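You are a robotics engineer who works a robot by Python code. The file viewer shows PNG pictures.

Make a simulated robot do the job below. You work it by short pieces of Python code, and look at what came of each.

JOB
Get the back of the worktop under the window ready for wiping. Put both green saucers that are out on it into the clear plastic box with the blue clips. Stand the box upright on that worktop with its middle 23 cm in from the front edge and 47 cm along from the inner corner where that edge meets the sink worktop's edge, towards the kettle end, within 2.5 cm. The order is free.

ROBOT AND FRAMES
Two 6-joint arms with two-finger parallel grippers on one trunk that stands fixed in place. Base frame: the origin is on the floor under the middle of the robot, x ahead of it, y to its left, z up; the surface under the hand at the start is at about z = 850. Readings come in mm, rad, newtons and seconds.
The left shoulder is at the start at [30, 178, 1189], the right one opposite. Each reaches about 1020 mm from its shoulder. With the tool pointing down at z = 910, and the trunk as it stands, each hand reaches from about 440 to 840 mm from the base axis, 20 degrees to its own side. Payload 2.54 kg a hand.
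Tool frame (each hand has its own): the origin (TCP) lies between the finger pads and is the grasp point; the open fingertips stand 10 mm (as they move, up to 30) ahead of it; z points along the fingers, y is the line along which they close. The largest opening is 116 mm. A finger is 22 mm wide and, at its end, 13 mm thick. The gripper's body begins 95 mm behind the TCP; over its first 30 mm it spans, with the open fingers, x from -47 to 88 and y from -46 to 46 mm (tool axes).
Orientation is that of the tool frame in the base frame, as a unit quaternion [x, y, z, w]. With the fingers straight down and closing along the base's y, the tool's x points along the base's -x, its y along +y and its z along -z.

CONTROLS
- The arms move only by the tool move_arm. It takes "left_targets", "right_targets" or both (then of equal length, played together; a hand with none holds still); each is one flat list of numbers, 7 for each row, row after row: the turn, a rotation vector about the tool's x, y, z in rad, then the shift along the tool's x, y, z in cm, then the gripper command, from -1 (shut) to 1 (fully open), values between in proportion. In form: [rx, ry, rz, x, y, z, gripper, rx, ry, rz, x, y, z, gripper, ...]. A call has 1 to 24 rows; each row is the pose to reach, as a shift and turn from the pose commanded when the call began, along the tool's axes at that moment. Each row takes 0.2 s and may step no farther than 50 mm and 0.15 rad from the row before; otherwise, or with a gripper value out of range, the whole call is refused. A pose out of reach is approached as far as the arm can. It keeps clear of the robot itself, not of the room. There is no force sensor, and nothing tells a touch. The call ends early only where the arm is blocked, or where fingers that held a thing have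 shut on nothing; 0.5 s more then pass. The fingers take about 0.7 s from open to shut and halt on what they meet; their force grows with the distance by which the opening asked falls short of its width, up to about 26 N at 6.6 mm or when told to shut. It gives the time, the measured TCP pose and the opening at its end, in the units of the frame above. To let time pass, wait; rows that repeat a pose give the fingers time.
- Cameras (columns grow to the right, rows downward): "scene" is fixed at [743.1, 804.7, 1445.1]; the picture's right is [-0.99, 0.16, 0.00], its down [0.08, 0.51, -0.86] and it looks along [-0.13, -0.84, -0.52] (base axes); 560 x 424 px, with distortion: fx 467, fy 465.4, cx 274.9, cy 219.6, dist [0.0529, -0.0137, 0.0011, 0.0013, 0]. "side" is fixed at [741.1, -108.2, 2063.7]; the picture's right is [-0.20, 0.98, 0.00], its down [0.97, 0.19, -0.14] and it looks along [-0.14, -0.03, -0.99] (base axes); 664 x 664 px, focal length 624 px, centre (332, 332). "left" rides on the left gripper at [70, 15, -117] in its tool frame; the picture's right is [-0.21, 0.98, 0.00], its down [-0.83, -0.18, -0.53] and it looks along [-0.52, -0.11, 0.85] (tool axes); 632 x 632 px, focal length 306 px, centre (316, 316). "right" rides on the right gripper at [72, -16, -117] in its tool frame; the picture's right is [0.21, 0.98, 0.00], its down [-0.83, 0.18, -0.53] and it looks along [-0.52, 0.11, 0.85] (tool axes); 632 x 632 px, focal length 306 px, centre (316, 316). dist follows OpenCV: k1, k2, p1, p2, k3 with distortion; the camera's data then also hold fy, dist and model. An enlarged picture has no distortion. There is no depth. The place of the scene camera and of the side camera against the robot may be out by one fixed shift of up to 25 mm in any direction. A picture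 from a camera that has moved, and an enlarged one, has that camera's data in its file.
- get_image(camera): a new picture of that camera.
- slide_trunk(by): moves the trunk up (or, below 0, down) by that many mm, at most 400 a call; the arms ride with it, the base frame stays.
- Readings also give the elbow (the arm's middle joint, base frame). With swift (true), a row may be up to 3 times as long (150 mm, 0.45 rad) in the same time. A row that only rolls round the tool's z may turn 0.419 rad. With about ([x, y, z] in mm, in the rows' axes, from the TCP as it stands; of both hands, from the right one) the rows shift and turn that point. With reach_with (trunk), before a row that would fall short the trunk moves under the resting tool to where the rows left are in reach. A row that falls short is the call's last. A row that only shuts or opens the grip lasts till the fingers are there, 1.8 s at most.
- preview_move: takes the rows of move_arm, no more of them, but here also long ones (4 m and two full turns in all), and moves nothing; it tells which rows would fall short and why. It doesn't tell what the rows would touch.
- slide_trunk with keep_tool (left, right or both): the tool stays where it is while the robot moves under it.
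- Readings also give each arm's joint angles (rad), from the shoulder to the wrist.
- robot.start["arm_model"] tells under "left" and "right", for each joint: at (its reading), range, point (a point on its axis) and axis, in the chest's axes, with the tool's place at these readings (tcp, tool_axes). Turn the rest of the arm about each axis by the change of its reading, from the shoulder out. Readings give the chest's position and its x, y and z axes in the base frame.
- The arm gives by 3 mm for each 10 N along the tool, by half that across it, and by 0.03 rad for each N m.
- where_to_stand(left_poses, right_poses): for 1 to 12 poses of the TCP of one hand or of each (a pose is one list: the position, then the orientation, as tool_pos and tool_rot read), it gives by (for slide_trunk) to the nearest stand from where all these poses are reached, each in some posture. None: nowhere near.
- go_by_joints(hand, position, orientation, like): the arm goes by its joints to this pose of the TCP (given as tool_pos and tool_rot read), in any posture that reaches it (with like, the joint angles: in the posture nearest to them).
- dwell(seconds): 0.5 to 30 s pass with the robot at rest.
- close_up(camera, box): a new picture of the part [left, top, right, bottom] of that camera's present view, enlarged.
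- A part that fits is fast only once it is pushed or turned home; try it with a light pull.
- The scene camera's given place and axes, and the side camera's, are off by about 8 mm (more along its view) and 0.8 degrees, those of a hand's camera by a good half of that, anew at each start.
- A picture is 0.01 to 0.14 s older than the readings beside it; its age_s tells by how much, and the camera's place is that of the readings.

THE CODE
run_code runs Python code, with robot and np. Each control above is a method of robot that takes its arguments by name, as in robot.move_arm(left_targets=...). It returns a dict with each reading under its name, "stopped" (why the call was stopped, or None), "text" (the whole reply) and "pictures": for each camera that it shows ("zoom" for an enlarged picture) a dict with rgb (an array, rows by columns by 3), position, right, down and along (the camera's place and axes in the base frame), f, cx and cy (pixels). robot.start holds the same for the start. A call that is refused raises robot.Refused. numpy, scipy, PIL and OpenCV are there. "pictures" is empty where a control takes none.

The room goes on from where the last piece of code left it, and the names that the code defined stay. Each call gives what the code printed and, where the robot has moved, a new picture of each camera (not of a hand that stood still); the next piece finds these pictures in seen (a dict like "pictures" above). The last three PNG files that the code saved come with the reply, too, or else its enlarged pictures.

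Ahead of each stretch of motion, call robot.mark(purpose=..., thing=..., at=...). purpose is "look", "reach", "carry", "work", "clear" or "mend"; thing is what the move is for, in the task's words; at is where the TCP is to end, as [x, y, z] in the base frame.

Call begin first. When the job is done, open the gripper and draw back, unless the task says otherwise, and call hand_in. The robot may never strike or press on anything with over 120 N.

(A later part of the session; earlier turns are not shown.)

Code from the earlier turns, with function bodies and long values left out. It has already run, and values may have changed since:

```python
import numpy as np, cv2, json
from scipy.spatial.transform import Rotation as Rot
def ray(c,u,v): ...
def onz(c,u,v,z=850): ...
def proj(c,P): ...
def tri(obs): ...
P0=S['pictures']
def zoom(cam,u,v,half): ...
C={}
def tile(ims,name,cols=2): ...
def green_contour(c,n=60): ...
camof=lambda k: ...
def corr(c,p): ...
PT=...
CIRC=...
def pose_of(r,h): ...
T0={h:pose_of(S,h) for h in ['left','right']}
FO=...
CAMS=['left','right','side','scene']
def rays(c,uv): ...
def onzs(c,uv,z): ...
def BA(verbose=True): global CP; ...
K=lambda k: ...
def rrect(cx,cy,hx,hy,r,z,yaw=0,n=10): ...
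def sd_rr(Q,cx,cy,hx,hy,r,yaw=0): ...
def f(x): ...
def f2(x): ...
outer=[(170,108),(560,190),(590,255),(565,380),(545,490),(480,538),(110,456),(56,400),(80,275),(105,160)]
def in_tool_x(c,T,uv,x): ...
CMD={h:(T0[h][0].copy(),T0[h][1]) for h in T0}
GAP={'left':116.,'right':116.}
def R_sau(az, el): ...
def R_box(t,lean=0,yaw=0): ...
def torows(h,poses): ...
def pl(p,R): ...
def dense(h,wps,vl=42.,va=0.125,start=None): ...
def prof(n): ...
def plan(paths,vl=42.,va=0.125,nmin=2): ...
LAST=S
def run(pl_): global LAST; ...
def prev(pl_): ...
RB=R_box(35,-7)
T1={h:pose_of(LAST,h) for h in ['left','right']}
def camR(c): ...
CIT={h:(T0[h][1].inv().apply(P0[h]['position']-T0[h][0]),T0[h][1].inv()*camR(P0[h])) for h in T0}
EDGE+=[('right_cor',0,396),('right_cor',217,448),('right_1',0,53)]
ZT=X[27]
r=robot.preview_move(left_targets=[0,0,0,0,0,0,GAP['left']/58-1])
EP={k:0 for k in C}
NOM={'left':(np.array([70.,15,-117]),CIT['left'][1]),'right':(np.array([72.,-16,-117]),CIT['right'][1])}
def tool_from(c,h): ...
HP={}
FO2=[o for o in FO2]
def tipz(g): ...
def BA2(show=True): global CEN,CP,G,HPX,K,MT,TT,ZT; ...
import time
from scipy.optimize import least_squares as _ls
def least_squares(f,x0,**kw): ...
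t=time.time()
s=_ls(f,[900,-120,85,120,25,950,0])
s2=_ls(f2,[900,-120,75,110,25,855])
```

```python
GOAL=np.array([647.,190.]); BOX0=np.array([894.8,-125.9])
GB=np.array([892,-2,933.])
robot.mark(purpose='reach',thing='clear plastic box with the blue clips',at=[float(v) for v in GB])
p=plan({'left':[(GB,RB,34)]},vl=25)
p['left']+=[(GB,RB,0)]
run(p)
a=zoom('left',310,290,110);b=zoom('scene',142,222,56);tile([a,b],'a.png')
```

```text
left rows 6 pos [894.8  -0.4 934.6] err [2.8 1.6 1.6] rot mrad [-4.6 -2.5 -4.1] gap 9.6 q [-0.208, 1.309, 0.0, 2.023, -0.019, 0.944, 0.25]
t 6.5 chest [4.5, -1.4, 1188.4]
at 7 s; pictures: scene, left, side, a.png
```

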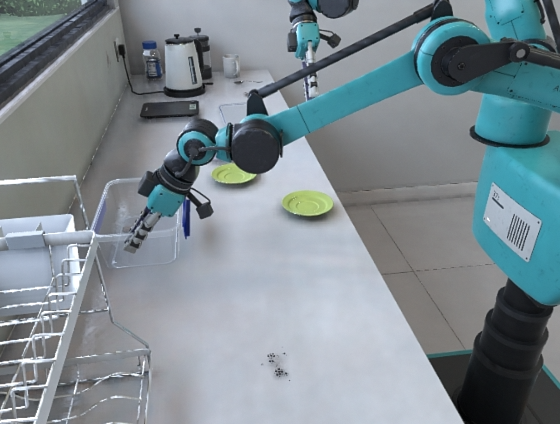

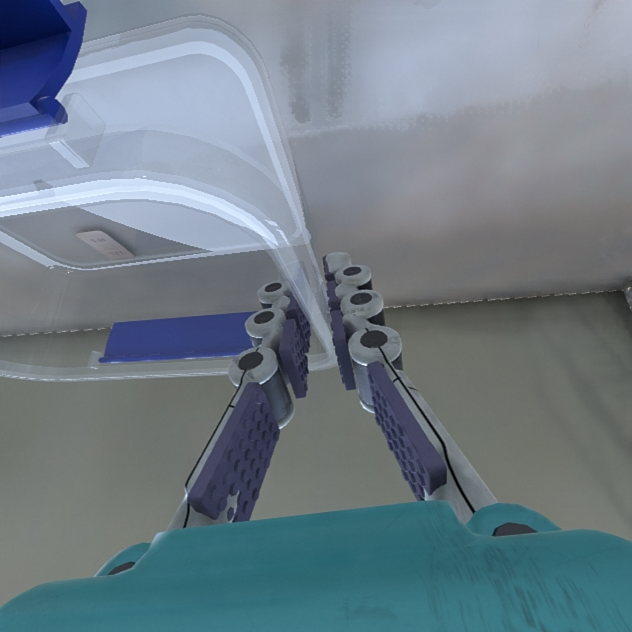

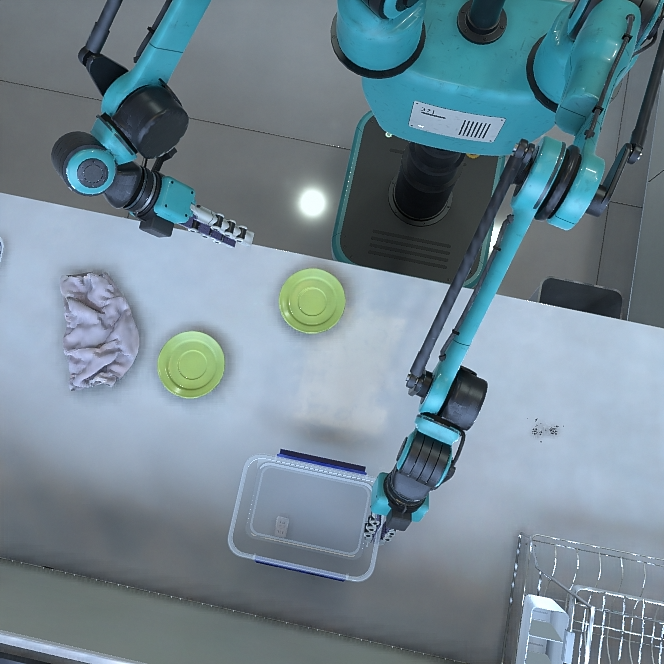

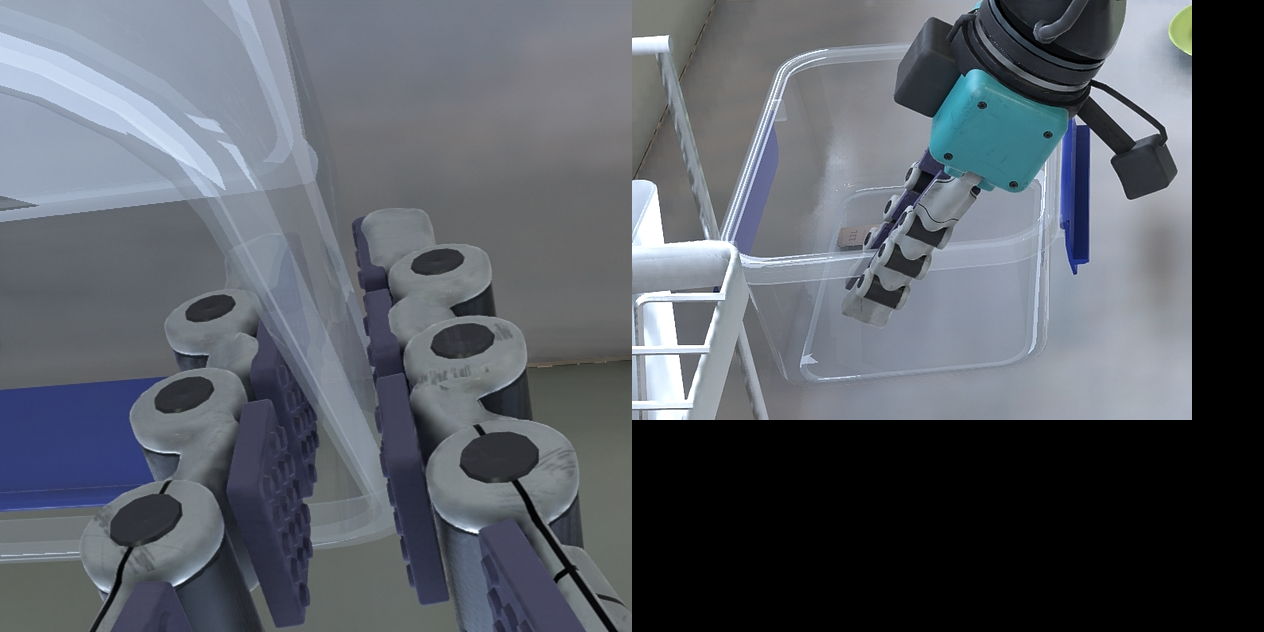

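```python
D=np.r_[GOAL-BOX0,0]
robot.mark(purpose='carry',thing='clear plastic box with the blue clips',at=[float(v) for v in GB+D])
C['left_2']=seen['left']
run(plan({'left':[(GB+[-2,2,30],RB,0),(GB+0.12*D+[0,0,55],RB,0)]},vl=25))
a=zoom('left',310,290,110);b=zoom('scene',150,215,70);tile([a,b],'a.png')
```

```text
left rows 6 pos [862.2  37.6 991.5] err [-0.1  1.7  3.5] rot mrad [-0.7  0.1 -3.1] gap 9.8 q [-0.166, 1.084, 0.0, 2.086, 0.009, 0.944, 0.199]
t 8.2 chest [4.4, -1.3, 1188.4]
at 8 s; pictures: scene, left, side, a.png
```

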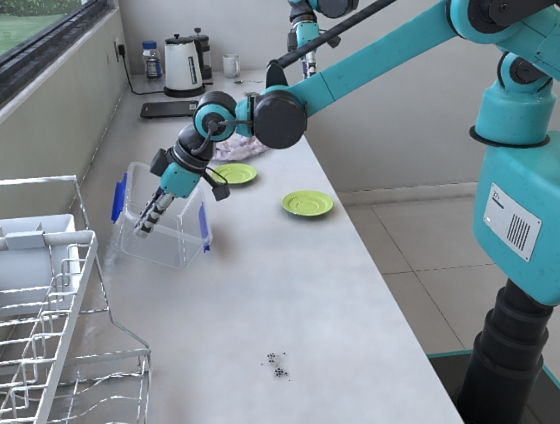

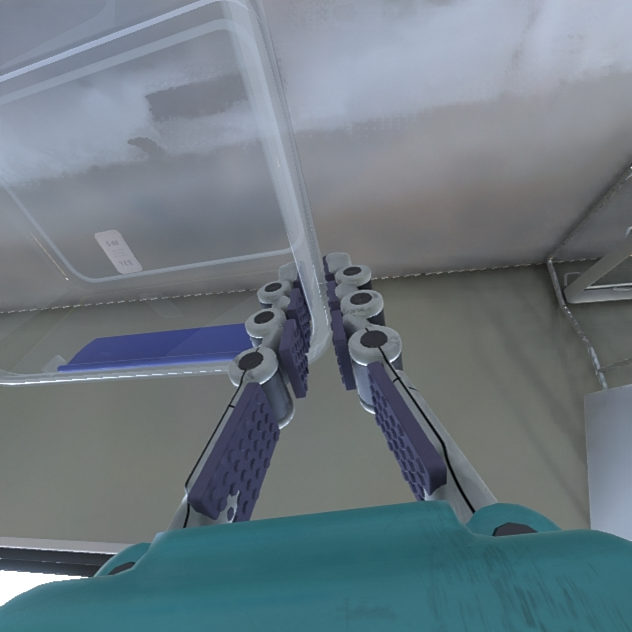

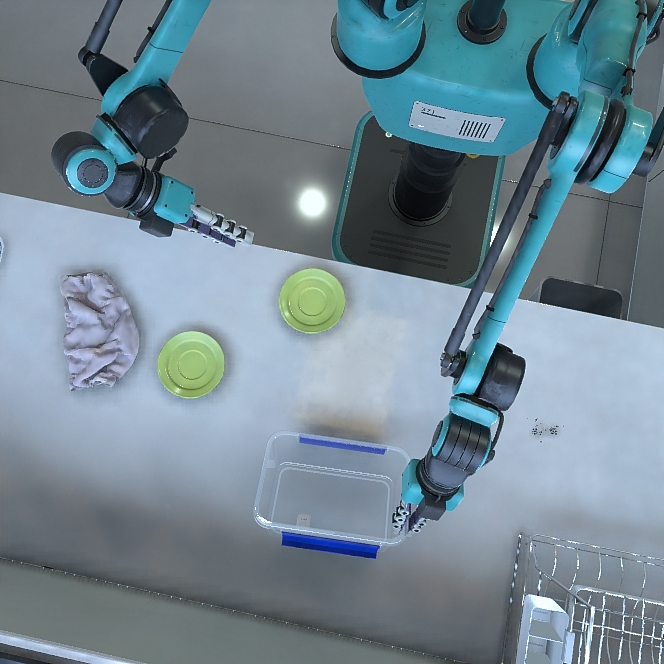

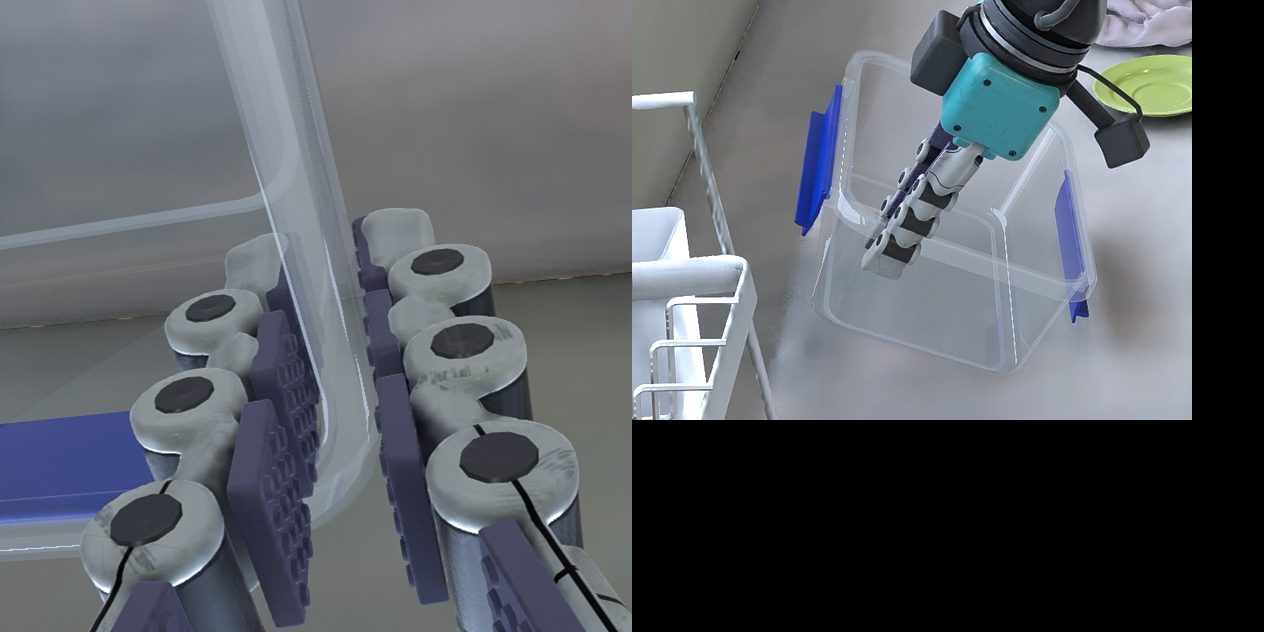

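```python
C['side_b3']=zoom('side',335,495,95);C['scene_b3']=zoom('scene',160,215,72);C['left_3']=robot.get_image(camera='left')['pictures']['left']
C['right_b3']=zoom('right',320,380,100)
tile([C['side_b3']],'a.png',1);tile([cv2.resize(C['scene_b3']['rgb'],None,fx=2,fy=2,interpolation=cv2.INTER_CUBIC)],'b.png',1);tile([C['right_b3'],C['left_3']],'c.png')
```

```text
at 8 s; pictures: a.png, b.png, c.png
```

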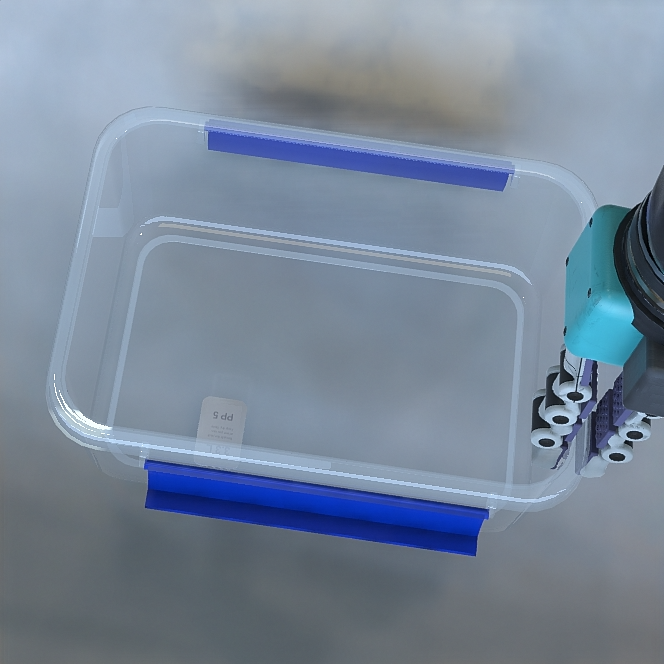

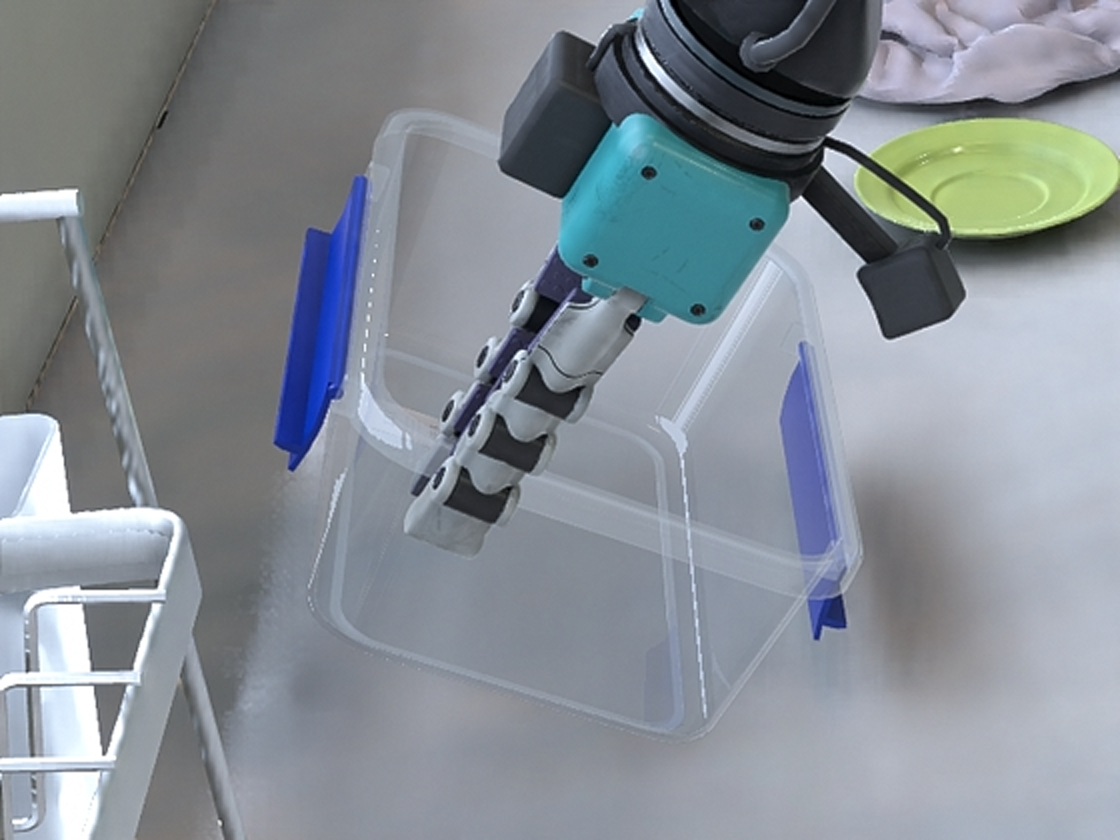

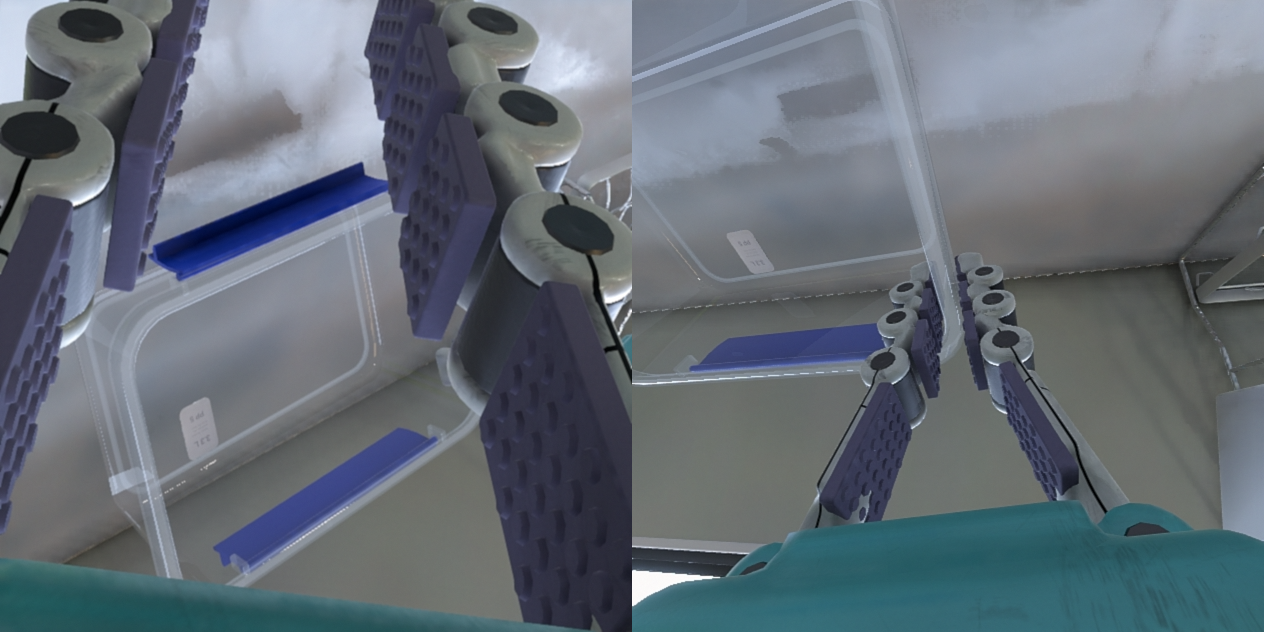

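```python
def KF(c,cam): return corr(c,CP[cam])
def KH(c,h,T=None):
    p,R=T if T else tool_from(c,h); d=dict(c); d['position']=p+R.apply(MT[h][0]); d['right'],d['down'],d['along']=(R*MT[h][1]).as_matrix().T; return d
B0=np.r_[BOX0,ZT]
print(tri([(K('left_box'),246,488),(K('side_box'),149,463),(K('right_box'),116,468)])[0]-B0,tri([(K('left_box'),524,451),(K('side_box'),446,527),(K('right_box'),402,501)])[0]-B0)
BM={'lab':[40.7,-44.9,2.7],'nh1':[-90.3,-75.6,77.8],'nh2':[-90.3,86.7,77.8],'nl1':[-100.8,-73.6,51.6],'nl2':[-100.8,84.3,51.6],'fh1':[90.3,-75.6,77.8],'fh2':[90.3,86.7,77.8],'fl1':[100.8,-73.6,51.6],'fl2':[100.8,84.3,51.6]}
def fitbox(obs,p0):
    def g(x):
        out=[]
        for c,n,u,v in obs:
            o,d=ray(c,u,v); out+=list(np.cross(d,x[:3]+Rot.from_rotvec(x[3:]).apply(BM[n])-o))
        return np.array(out)
    s=_ls(g,np.r_[p0,0,0,0]); R=Rot.from_rotvec(s.x[3:])
    print('box',s.x[:3],'rot deg',np.degrees(s.x[3:]),'res',np.linalg.norm(g(s.x).reshape(-1,3),axis=1))
    Q=s.x[:3]+R.apply(rrect(0,0,66,106,20,0)); print('lowest',Q[Q[:,2].argmin()],'highest',Q[:,2].max())
    return s.x[:3],R
cs=KF(C['side_b3'],'side');cc_=KF(C['scene_b3'],'scene');cr=KH(C['right_b3'],'right',TT[('right',1)]);cl=KH(C['left_3'],'left')
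BP=fitbox([(cs,'lab',222,432),(cs,'fh1',145,463),(cs,'fh2',489,513),(cs,'fl1',145,508),(cs,'fl2',476,556),(cs,'nh1',207,123),(cs,'nh2',514,167),
(cc_,'fh1',180,89),(cc_,'fh2',167,196),(cc_,'fl1',153,114),(cc_,'fl2',137,221),(cc_,'nl2',423,313),(cc_,'nh1',402,171),
(cr,'lab',198,428),(cr,'nl1',154,245),(cr,'nl2',362,163),(cr,'nh1',179,277),(cl,'lab',119,252),(cl,'fh1',59,368)],[870,-90,900])
TL=pose_of(LAST,'left'); print('TCP in box',BP[1].inv().apply(TL[0]-BP[0]),'tool z in box',(BP[1].inv()*TL[1]).apply([0,0,100]),'tool y',(BP[1].inv()*TL[1]).apply([0,100,0]))
```

```text
[ 90.  -73.8  79.3] [89.5 84.5 79.9]
box [875.8 -88.2 886.2] rot deg [  1.  -29.7   3.9] res [0.4 0.6 0.9 0.7 0.6 1.1 1.3 0.9 0.8 1.2 0.7 2.  0.9 0.6 2.5 1.4 0.3 1.6
 0.6]
lowest [ 824.6 -177.9  853.4] highest 918.9638903660256
TCP in box [ 48.  126.5  93.8] tool z in box [  8.7 -14.2 -98.6] tool y [  0.1  99.  -14.2]
at 8 s; pictures: none, as the robot has not moved
```

```python
a=zoom('left',312,295,55);b=zoom('side',408,520,22);c=zoom('scene',146,222,22)
C['left_g3']=a
tile([a,b],'a.png');tile([c],'b.png',1)
Tl=tool_from(a,'left');ca=KH(a,'left')
z=zoom('left',310,290,110)
print(in_tool_x(KH(z,'left'),Tl,[(208,307),(184,394),(146,520),(437,261),(462,341),(499,457)],14))
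print(in_tool_x(KH(z,'left'),Tl,[(287,235),(352,221),(360,273),(283,313),(364,295),(372,363),(272,402),(378,378)],10.8))
print(in_tool_x(K('left_g1'),TT[('left',1)],[(57,271),(517,177),(566,251)],14))
print(in_tool_x(K('left_g1'),TT[('left',1)],[(158,195),(128,252),(122,275),(97,345),(95,367),(58,458),(411,139),(433,192),(444,210),(467,270),(479,290),(522,375)],10.8))
```

```text
[[ 14.  -16.4  -1.8]
 [ 14.  -16.6 -25.3]
 [ 14.  -17.1 -48.7]
 [ 14.   17.1  -2.2]
 [ 14.   17.7 -25.6]
 [ 14.   18.3 -48.7]]
[[ 10.8  -6.7  28. ]
 [ 10.8   4.9  28.1]
 [ 10.8   5.7   6.2]
 [ 10.8  -6.   -2.1]
 [ 10.8   6.1  -1.6]
 [ 10.8   6.4 -21.1]
 [ 10.8  -6.3 -25.8]
 [ 10.8   7.  -25. ]]
[[ 14.  -33.   -1.6]
 [ 14.   34.4  -1.8]
 [ 14.   35.  -24.7]]
[[ 10.8 -22.3  28.4]
 [ 10.8 -24.5   7.1]
 [ 10.8 -24.2  -0.6]
 [ 10.8 -24.4 -19.7]
 [ 10.8 -23.7 -25.1]
 [ 10.8 -24.5 -42.4]
 [ 10.8  22.9  29.3]
 [ 10.8  23.4   6. ]
 [ 10.8  24.   -0.8]
 [ 10.8  24.1 -19. ]
 [ 10.8  24.6 -24.3]
 [ 10.8  25.7 -42.5]]
at 8 s; pictures: a.png, b.png
```

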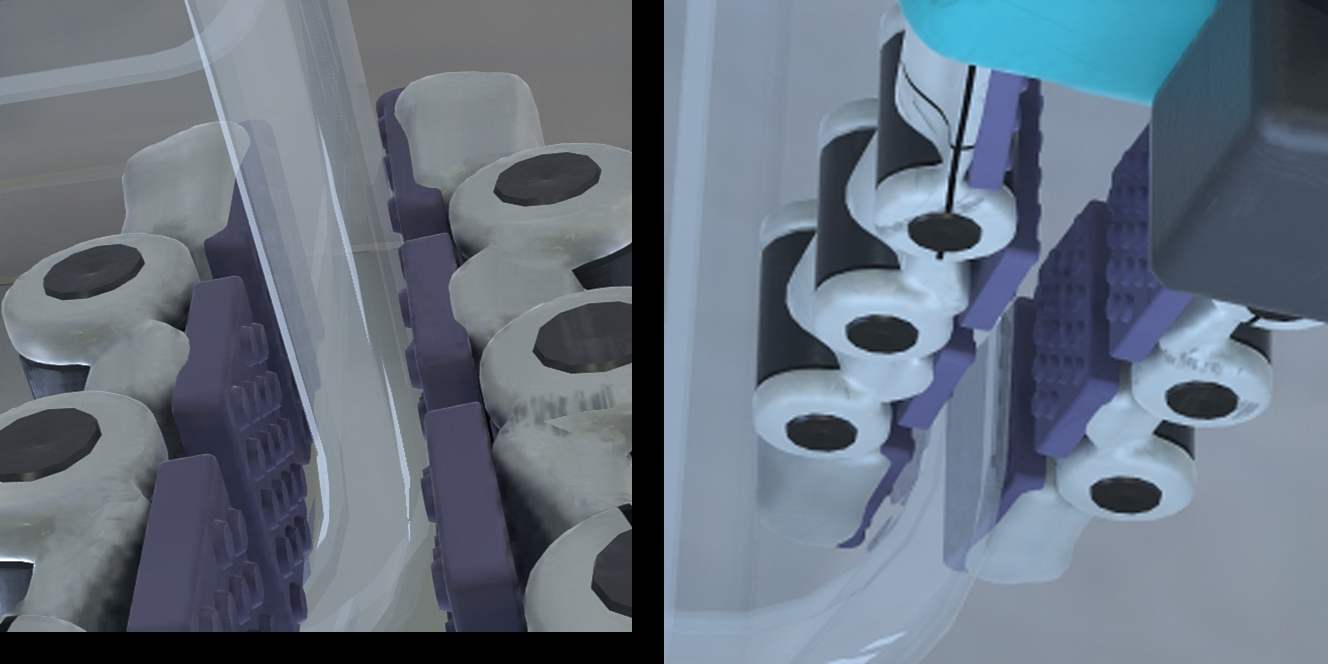

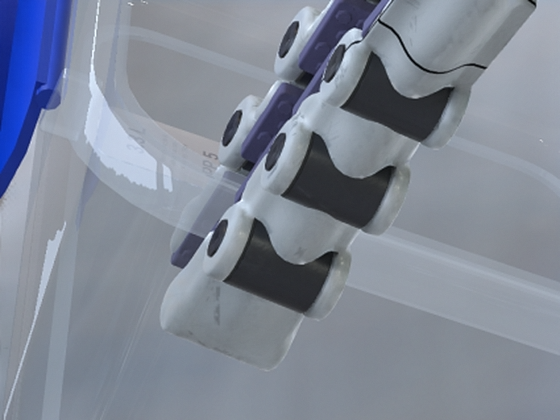

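```python
TLcmd=CMD['left']
REL=(BP[1].inv().apply(TLcmd[0]-BP[0]),BP[1].inv()*TLcmd[1])
def hand_for_box(p,R): return np.array(p)+R.apply(REL[0]),R*REL[1]
Rh=Rot.from_rotvec(BP[1].as_rotvec()*0.5)
pH=TLcmd[0]+[-25,55,-7]
robot.mark(purpose='mend',thing='clear plastic box with the blue clips, tilted in the fingers',at=[float(v) for v in pH])
p=plan({'left':[(pH,Rh*REL[1],0)]},vl=22,va=0.08); txt=prev(p); print(txt)
if 'every row' in txt: run(p)
C['side_b4']=zoom('side',360,480,100);C['scene_b4']=zoom('scene',160,230,80);tile([C['side_b4'],C['scene_b4']],'a.png')
```

```text
every row is in reach
left rows 5 pos [835.4  91.8 981.8] err [-1.9  0.9  0.8] rot mrad [ 1.8 -5.5 -1.4] gap 9.8 q [-0.077, 1.121, 0.0, 1.977, 0.105, 1.204, 0.077]
t 9.6 chest [4.7, -0.9, 1188.4]
at 10 s; pictures: scene, left, side, a.png
```

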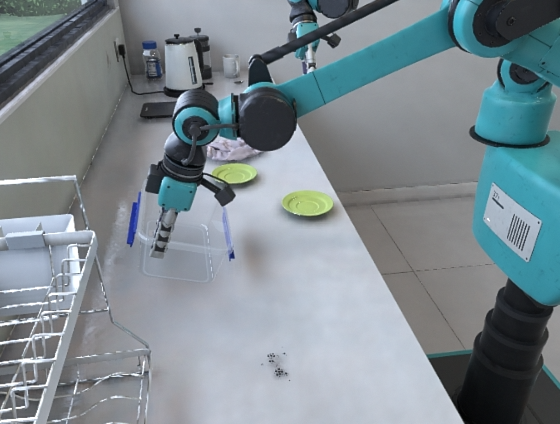

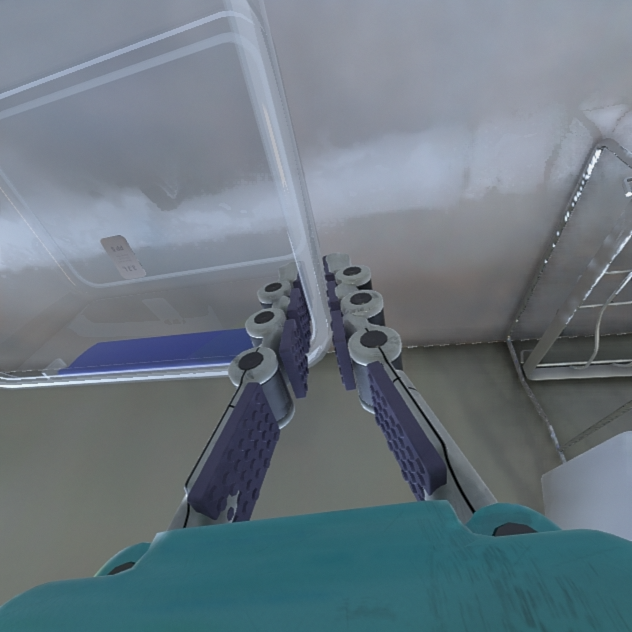

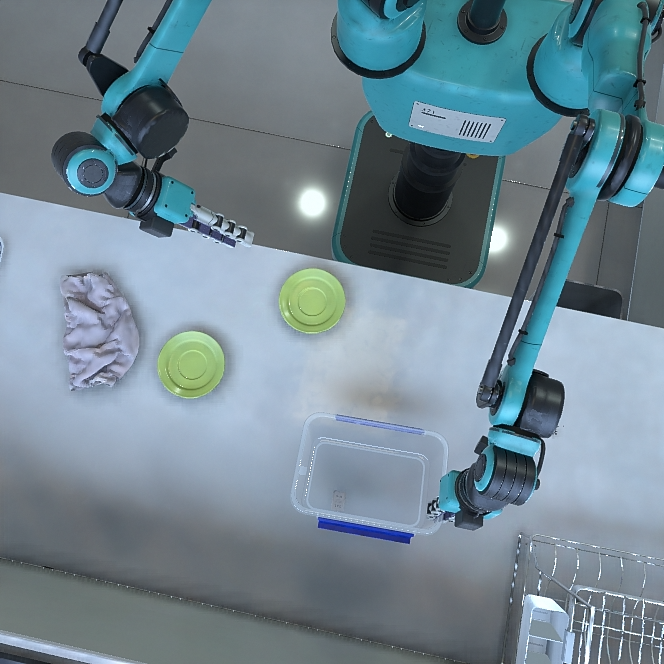

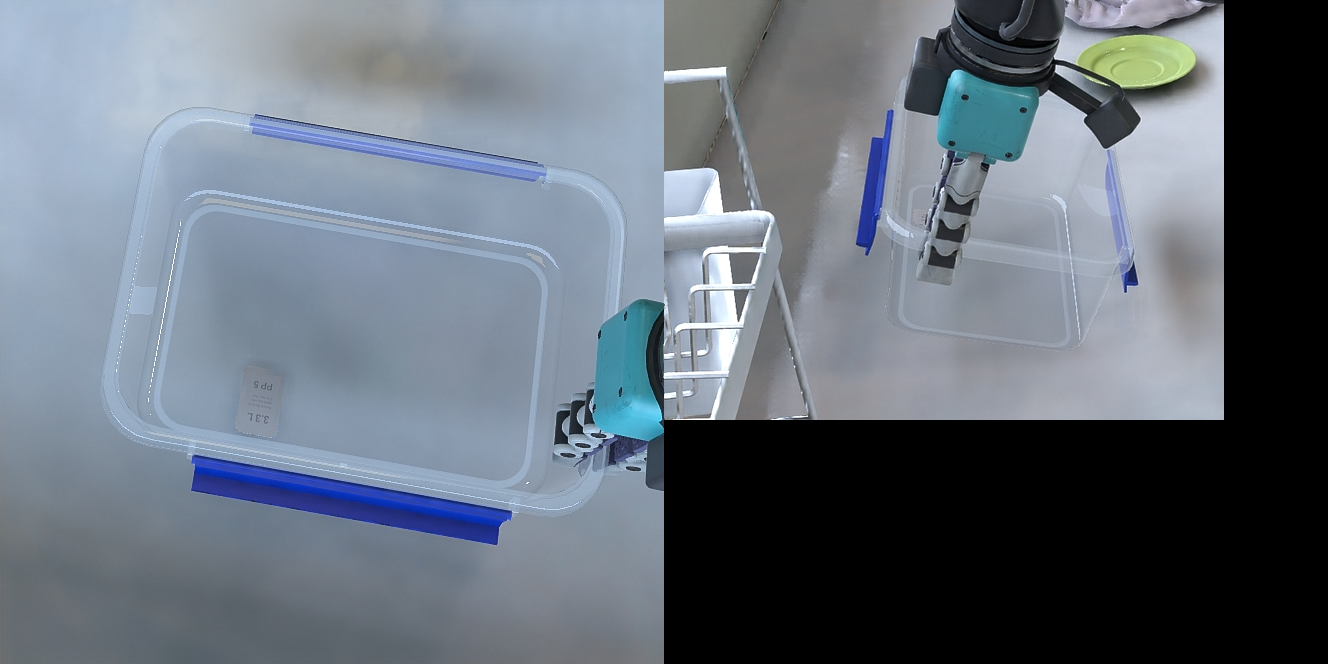

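```python
cs=KF(C['side_b4'],'side');cc_=KF(C['scene_b4'],'scene');cl=KH(seen['left'],'left')
BP=fitbox([(cs,'lab',259,401),(cs,'fh1',192,458),(cs,'fh2',512,515),(cs,'fl1',191,490),(cs,'fl2',497,545),(cs,'nh1',252,118),(cs,'nh2',545,168),
(cc_,'fh1',227,111),(cc_,'fh2',216,215),(cc_,'fl1',207,137),(cc_,'fl2',192,245),(cc_,'nl2',474,283),(cc_,'nh1',446,149),(cl,'lab',123,257),(cl,'fh1',59,371)],[820,-30,900])
TL=pose_of(LAST,'left'); print('TCP in box',BP[1].inv().apply(TL[0]-BP[0]),'tool z in box',(BP[1].inv()*TL[1]).apply([0,0,100]),'tool y',(BP[1].inv()*TL[1]).apply([0,100,0]))
```

```text
box [823.5 -34.1 877.9] rot deg [  0.8 -17.7   2.4] res [0.8 0.7 0.3 0.3 1.  2.1 1.3 0.9 1.1 1.3 1.5 1.7 0.4 1.  0.6]
lowest [ 764.4 -122.6  857.1] highest 898.6437354028803
TCP in box [ 47.9 126.1  92.8] tool z in box [  4.2 -14.4 -98.9] tool y [  0.2  99.  -14.4]
at 10 s; pictures: none, as the robot has not moved
```

```python
REL=(BP[1].inv().apply(CMD['left'][0]-BP[0]),BP[1].inv()*CMD['left'][1])
pm,Rm=hand_for_box([745,65,ZT+17],Rot.from_euler('y',-4,degrees=True))
pe,Re=hand_for_box([GOAL[0],GOAL[1],ZT+9],Rot.identity())
robot.mark(purpose='carry',thing='clear plastic box with the blue clips',at=[float(v) for v in pe-[0,0,9]])
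p=plan({'left':[(pm,Rm,0),(pe,Re,0)]},vl=30,va=0.07); txt=prev(p); print(txt)
if 'every row' in txt: run(p)
u,v=proj(KF(seen['side'],'side'),[647,190,920])[0];C['side_b5']=zoom('side',u,v,100)
u,v=proj(KF(seen['scene'],'scene'),[647,190,900])[0];C['scene_b5']=zoom('scene',u,v,95)
tile([C['side_b5']],'a.png',1);tile([cv2.resize(C['scene_b5']['rgb'],None,fx=2,fy=2,interpolation=cv2.INTER_CUBIC)],'b.png',1)
```

```text
every row is in reach
left rows 11 pos [695.7 318.8 952.9] err [-0.7  3.7  2.2] rot mrad [ 1.6 -5.5 -1.1] gap 9.8 q [0.264, 1.012, 0.0, 2.149, 0.15, 1.564, -0.264]
t 12.3 chest [4.6, 0.2, 1186.9]
at 12 s; pictures: scene, left, side, a.png, b.png
```

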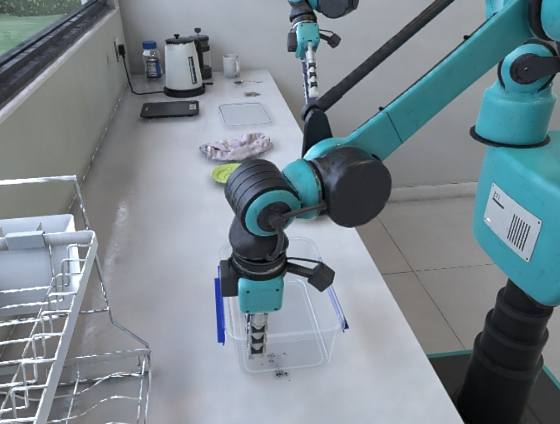

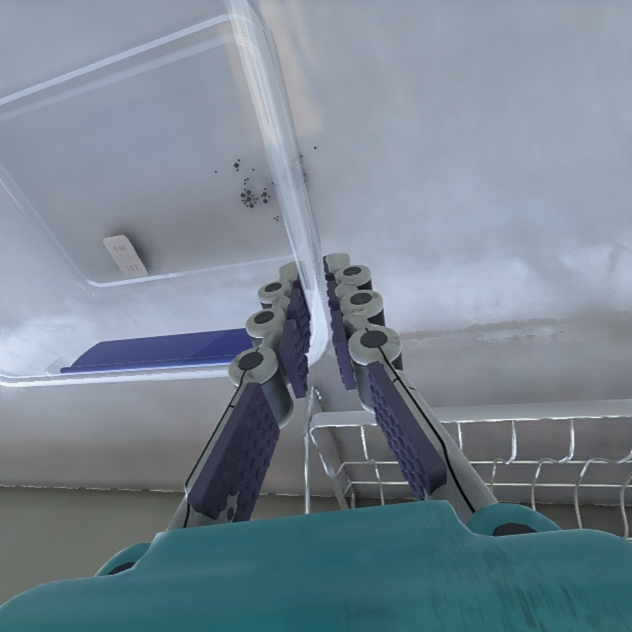

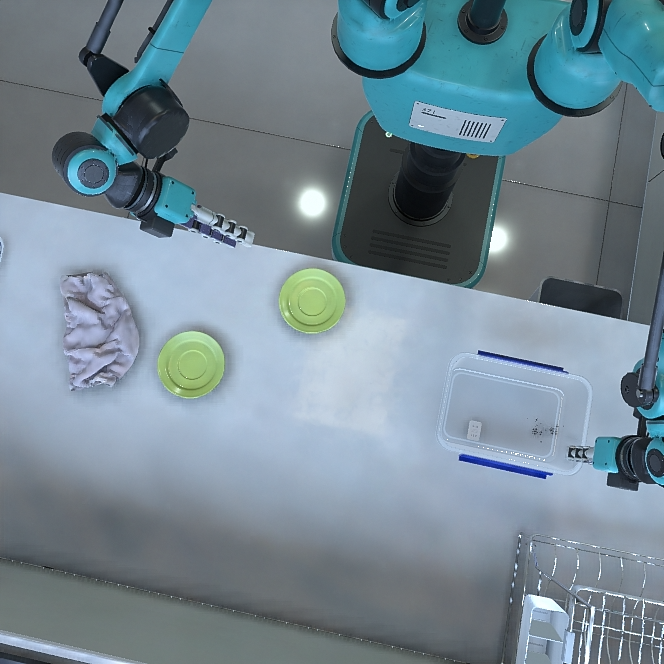

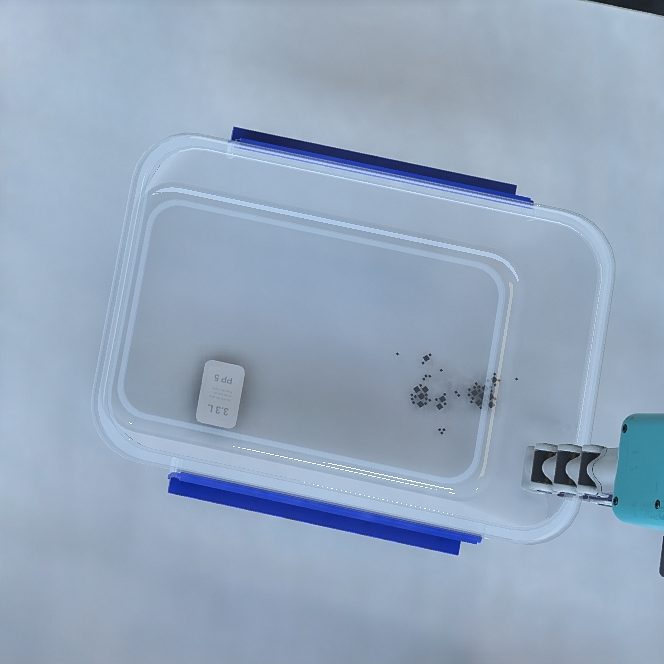

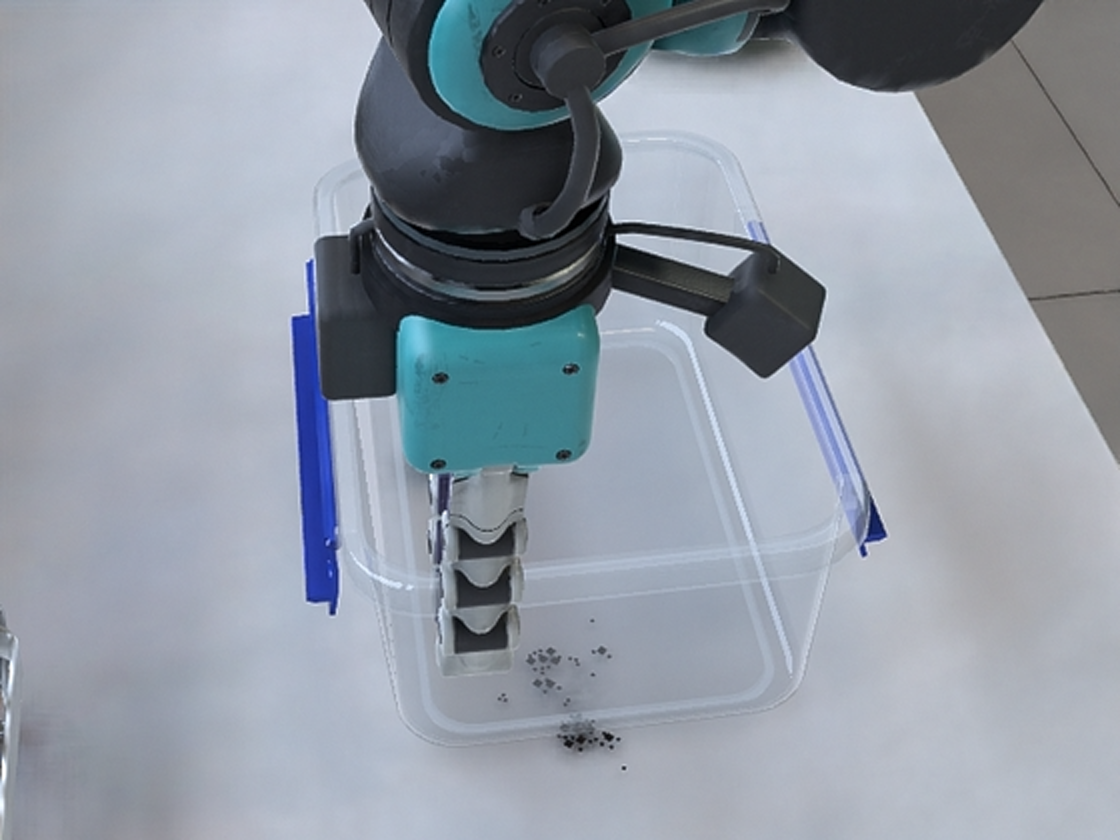

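```python
cs=KF(C['side_b5'],'side');cc_=KF(C['scene_b5'],'scene');cl=KH(seen['left'],'left')
BP=fitbox([(cs,'lab',220.5,394.5),(cs,'fh1',169,475),(cs,'fh2',481,540),(cs,'fl1',168,493),(cs,'fl2',458,555),(cs,'nh1',232,140),(cs,'nh2',533,201),(cs,'nl1',233,126),(cs,'nl2',517,185),
(cc_,'fh1',155.5,131),(cc_,'fl1',146,158.5),(cc_,'fl2',153,300.5),(cc_,'nl2',443.5,267.5),(cc_,'nh1',378,111),(cl,'lab',125,256),(cl,'fh1',61,370)],[647,190,860])
print('left cam check on specks',onz(cl,215.5,171.5,ZT),onz(cl,315,148,ZT))
```

```text
box [646.6 193.6 857.4] rot deg [ 1.4 -0.1 -0.1] res [1.3 3.6 0.9 1.3 0.9 1.5 1.1 2.2 1.9 1.6 1.  2.  2.2 1.2 0.6 1.2]
lowest [600.5  87.7 854.8] highest 859.9309941355215
left cam check on specks [644.1 245.4 850.2] [644.2 315.1 850.2]
at 12 s; pictures: none, as the robot has not moved
```

```python
REL=(BP[1].inv().apply(CMD['left'][0]-BP[0]),BP[1].inv()*CMD['left'][1])
pe,Re=hand_for_box([GOAL[0],GOAL[1]+1,ZT-0.5],Rot.from_euler('x',0.3,degrees=True))
p=plan({'left':[(pe,Re,0)]},vl=8); p['left']+=[(pe,Re,32)]
run(p)
def tcp_for_tip(tip,R,g): return np.array(tip,float)-R.apply([0,-g/2,29.2])
def rimtip(c,az,r,h): a=np.radians(az); return np.array([c[0]-r*np.cos(a),c[1]-r*np.sin(a),ZT+h])
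for az in (90,75,60):
    R=R_sau(az,40); ps=[(tcp_for_tip(rimtip(CEN['A'],az,r,h),R,20),R,20) for r,h in ((110,70),(82,22),(56,9),(56,100))]
    print(az,robot.preview_move(right_targets=torows('right',ps))['text'])
```

```text
left rows 3 pos [693.6 316.2 943.8] err [-3.1  1.9  3. ] rot mrad [-4.   3.  -5.7] gap 32.4 q [0.269, 1.035, 0.0, 2.157, 0.173, 1.578, -0.267]
t 13.3 chest [4.1, -0.1, 1187.0]
90 every row is in reach
75 every row is in reach
60 right hand would fall short: row 2, 3, 4 (row 2: joint 3 at its end (1 is at the shoulder); short by 58.0 mm and 0.0 rad; another posture of the arm reaches the last pose; with reach_with the robot looks for a place from which the rows are in reach)
at 14 s; pictures: scene, left, side
```

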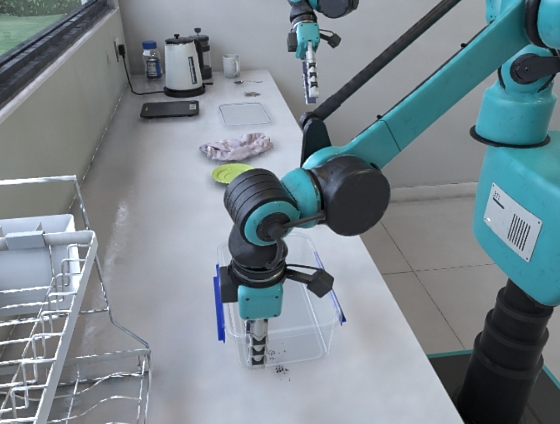

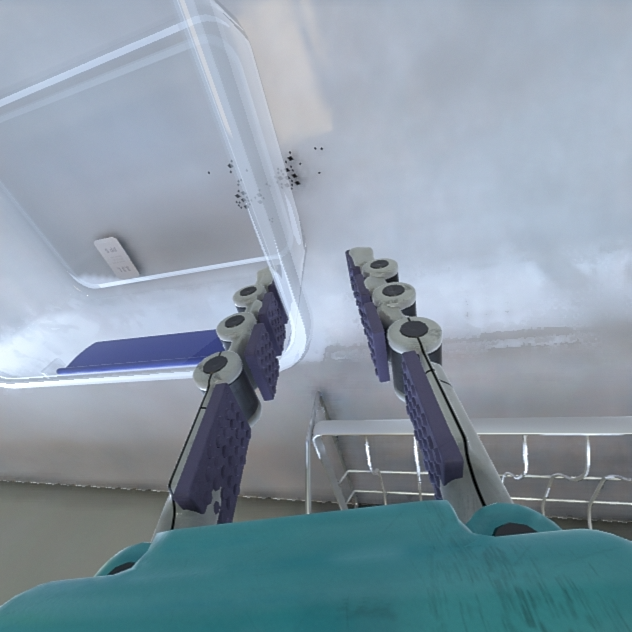

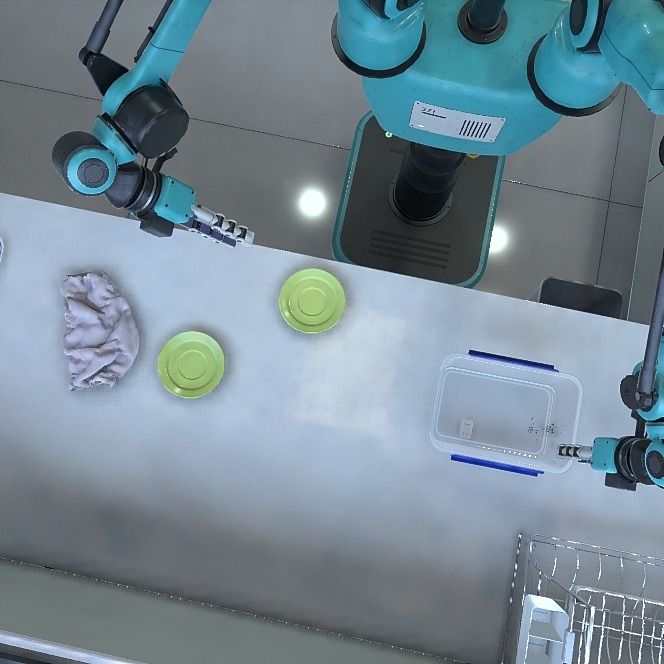

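```python
a=zoom('left',275,305,55);b=zoom('side',572,452,22);c=zoom('scene',255,345,30);d=zoom('right',430,275,50)
tile([a,b],'a.png');tile([c,d],'b.png')
C['side_b6']=zoom('side',508,412,95);C['scene_b6']=zoom('scene',282,303,95);tile([C['side_b6'],C['scene_b6']],'c.png')
Tl=tool_from(a,'left');print(Tl[0]);ca=KH(a,'left');cb=KF(b,'side')
print(in_tool_x(KH(seen['left'],'left'),Tl,[(247,292),(234,321),(215,365),(380,264),(394,291),(413,329)],14))
```

```text
[696.2 317.1 945.1]
[[ 14.  -27.6  -1.5]
 [ 14.  -28.2 -23.7]
 [ 14.  -28.5 -47.4]
 [ 14.   28.6  -0.9]
 [ 14.   29.  -24.6]
 [ 14.   29.3 -47.2]]
at 21 s; pictures: a.png, b.png, c.png
```

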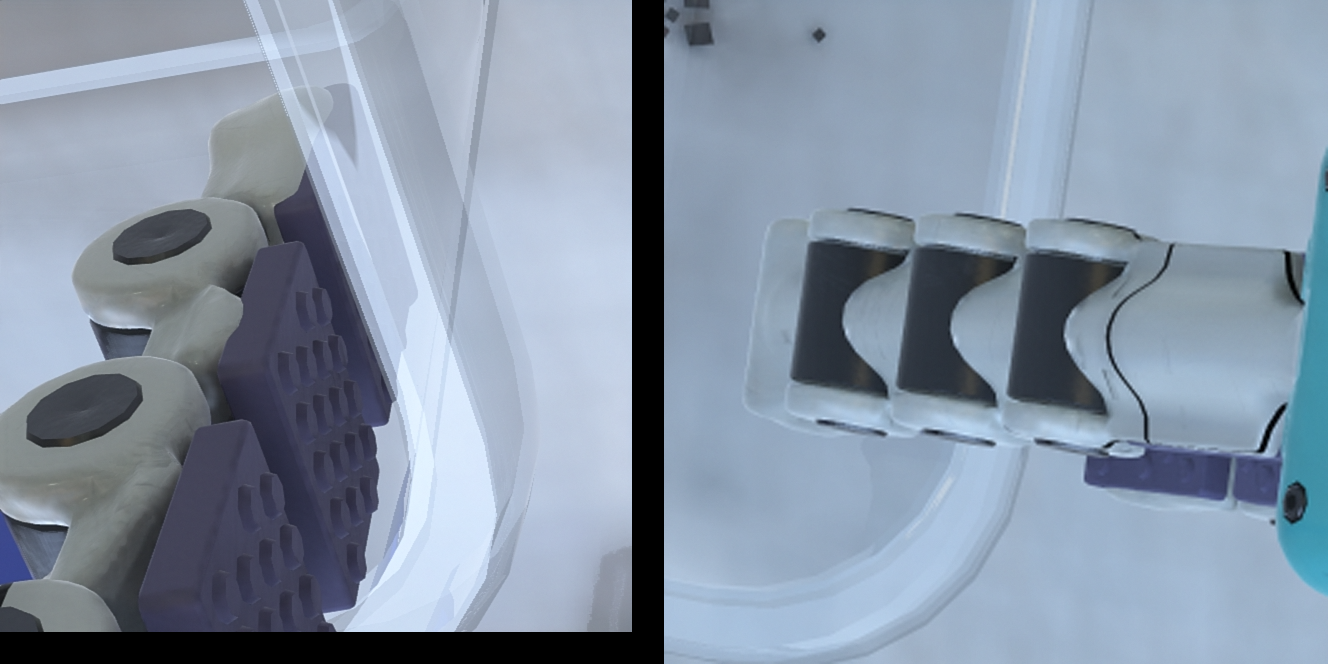

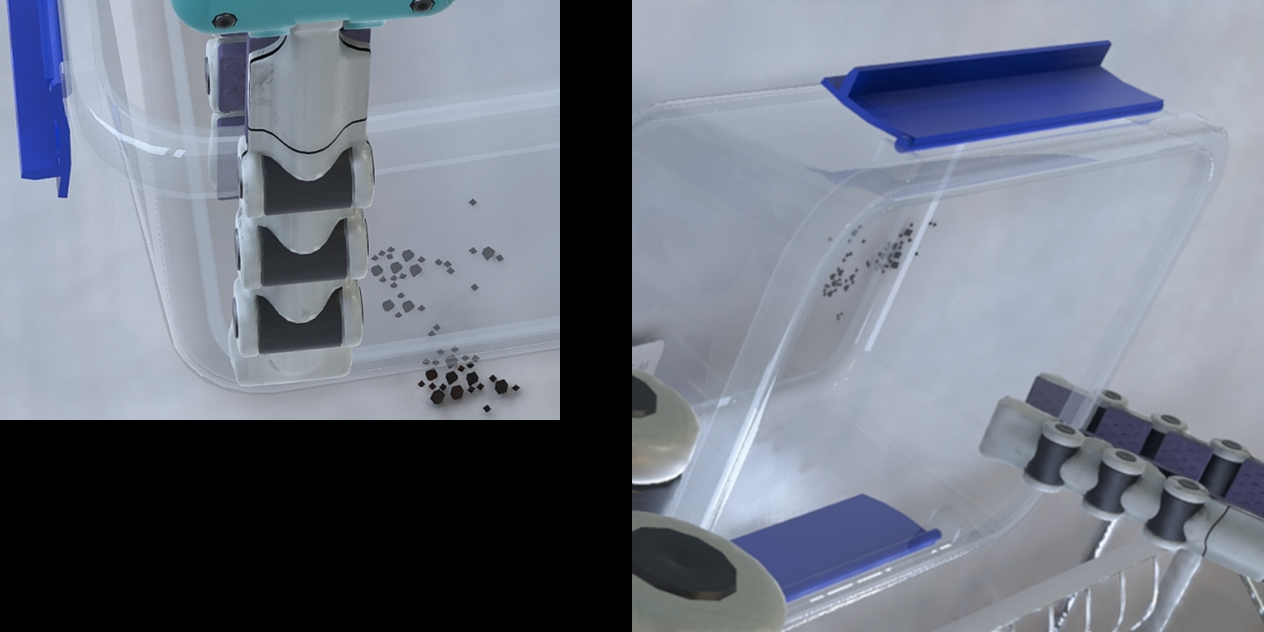

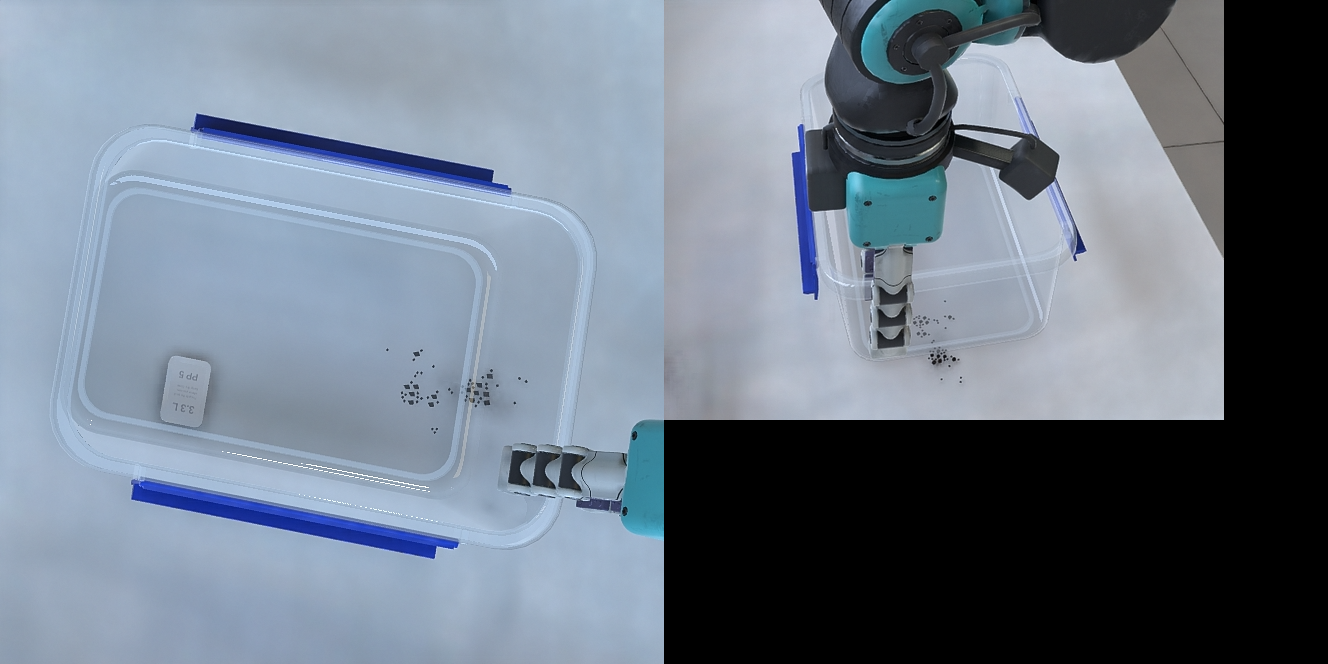

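```python
cs=KF(C['side_b6'],'side');cc_=KF(C['scene_b6'],'scene');cl=KH(robot.get_image(camera='left')['pictures']['left'],'left');cr=KH(d,'right')
BP=fitbox([(cs,'lab',185.5,391),(cs,'fh1',132,482),(cs,'fh2',458,544),(cs,'fl1',131,499),(cs,'fl2',435,559),(cs,'nh1',194,129),(cs,'nh2',512,190),(cs,'nl1',197,113),(cs,'nl2',494,170),
(cc_,'fh1',137,126),(cc_,'fl1',128,153),(cc_,'fl2',139,292),(cc_,'nl2',422,251),(cc_,'nh1',355,98),(cl,'lab',116,258),(cl,'fh1',57,371)],[647,190,860])
print('TCP in box',BP[1].inv().apply(Tl[0]-BP[0]))
for q in ([10.8,-16.2,29],[-10.8,-16.2,29],[0,-17.5,6.5]): print(BP[1].inv().apply(Tl[0]+Tl[1].apply(q)-BP[0]))
print(tri([(cs,185.5,391),(cl,116,258)]))
e=zoom('side',545,431,30);f_=zoom('side',545,431,30);tile([C['side_cr'],e,f_],'a.png',3)
g=zoom('left',272,290,28);h=zoom('right',446,292,14);tile([g,h],'b.png')
```

```text
box [646.2 178.4 853.4] rot deg [0.8 1.6 0.9] res [0.6 3.6 0.5 0.7 0.8 2.1 0.7 2.5 2.  1.1 0.8 1.3 2.1 1.4 1.4 1.7]
lowest [711.   83.5 850.3] highest 856.4436751607761
TCP in box [ 49.7 139.   91.3]
[ 40.4 117.9  65.2]
[ 61.9 117.6  66.6]
[ 49.7 120.6  88.2]
(array([688.6, 133.9, 854.2]), [0.5, 0.5])
at 27 s; pictures: a.png, b.png
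```

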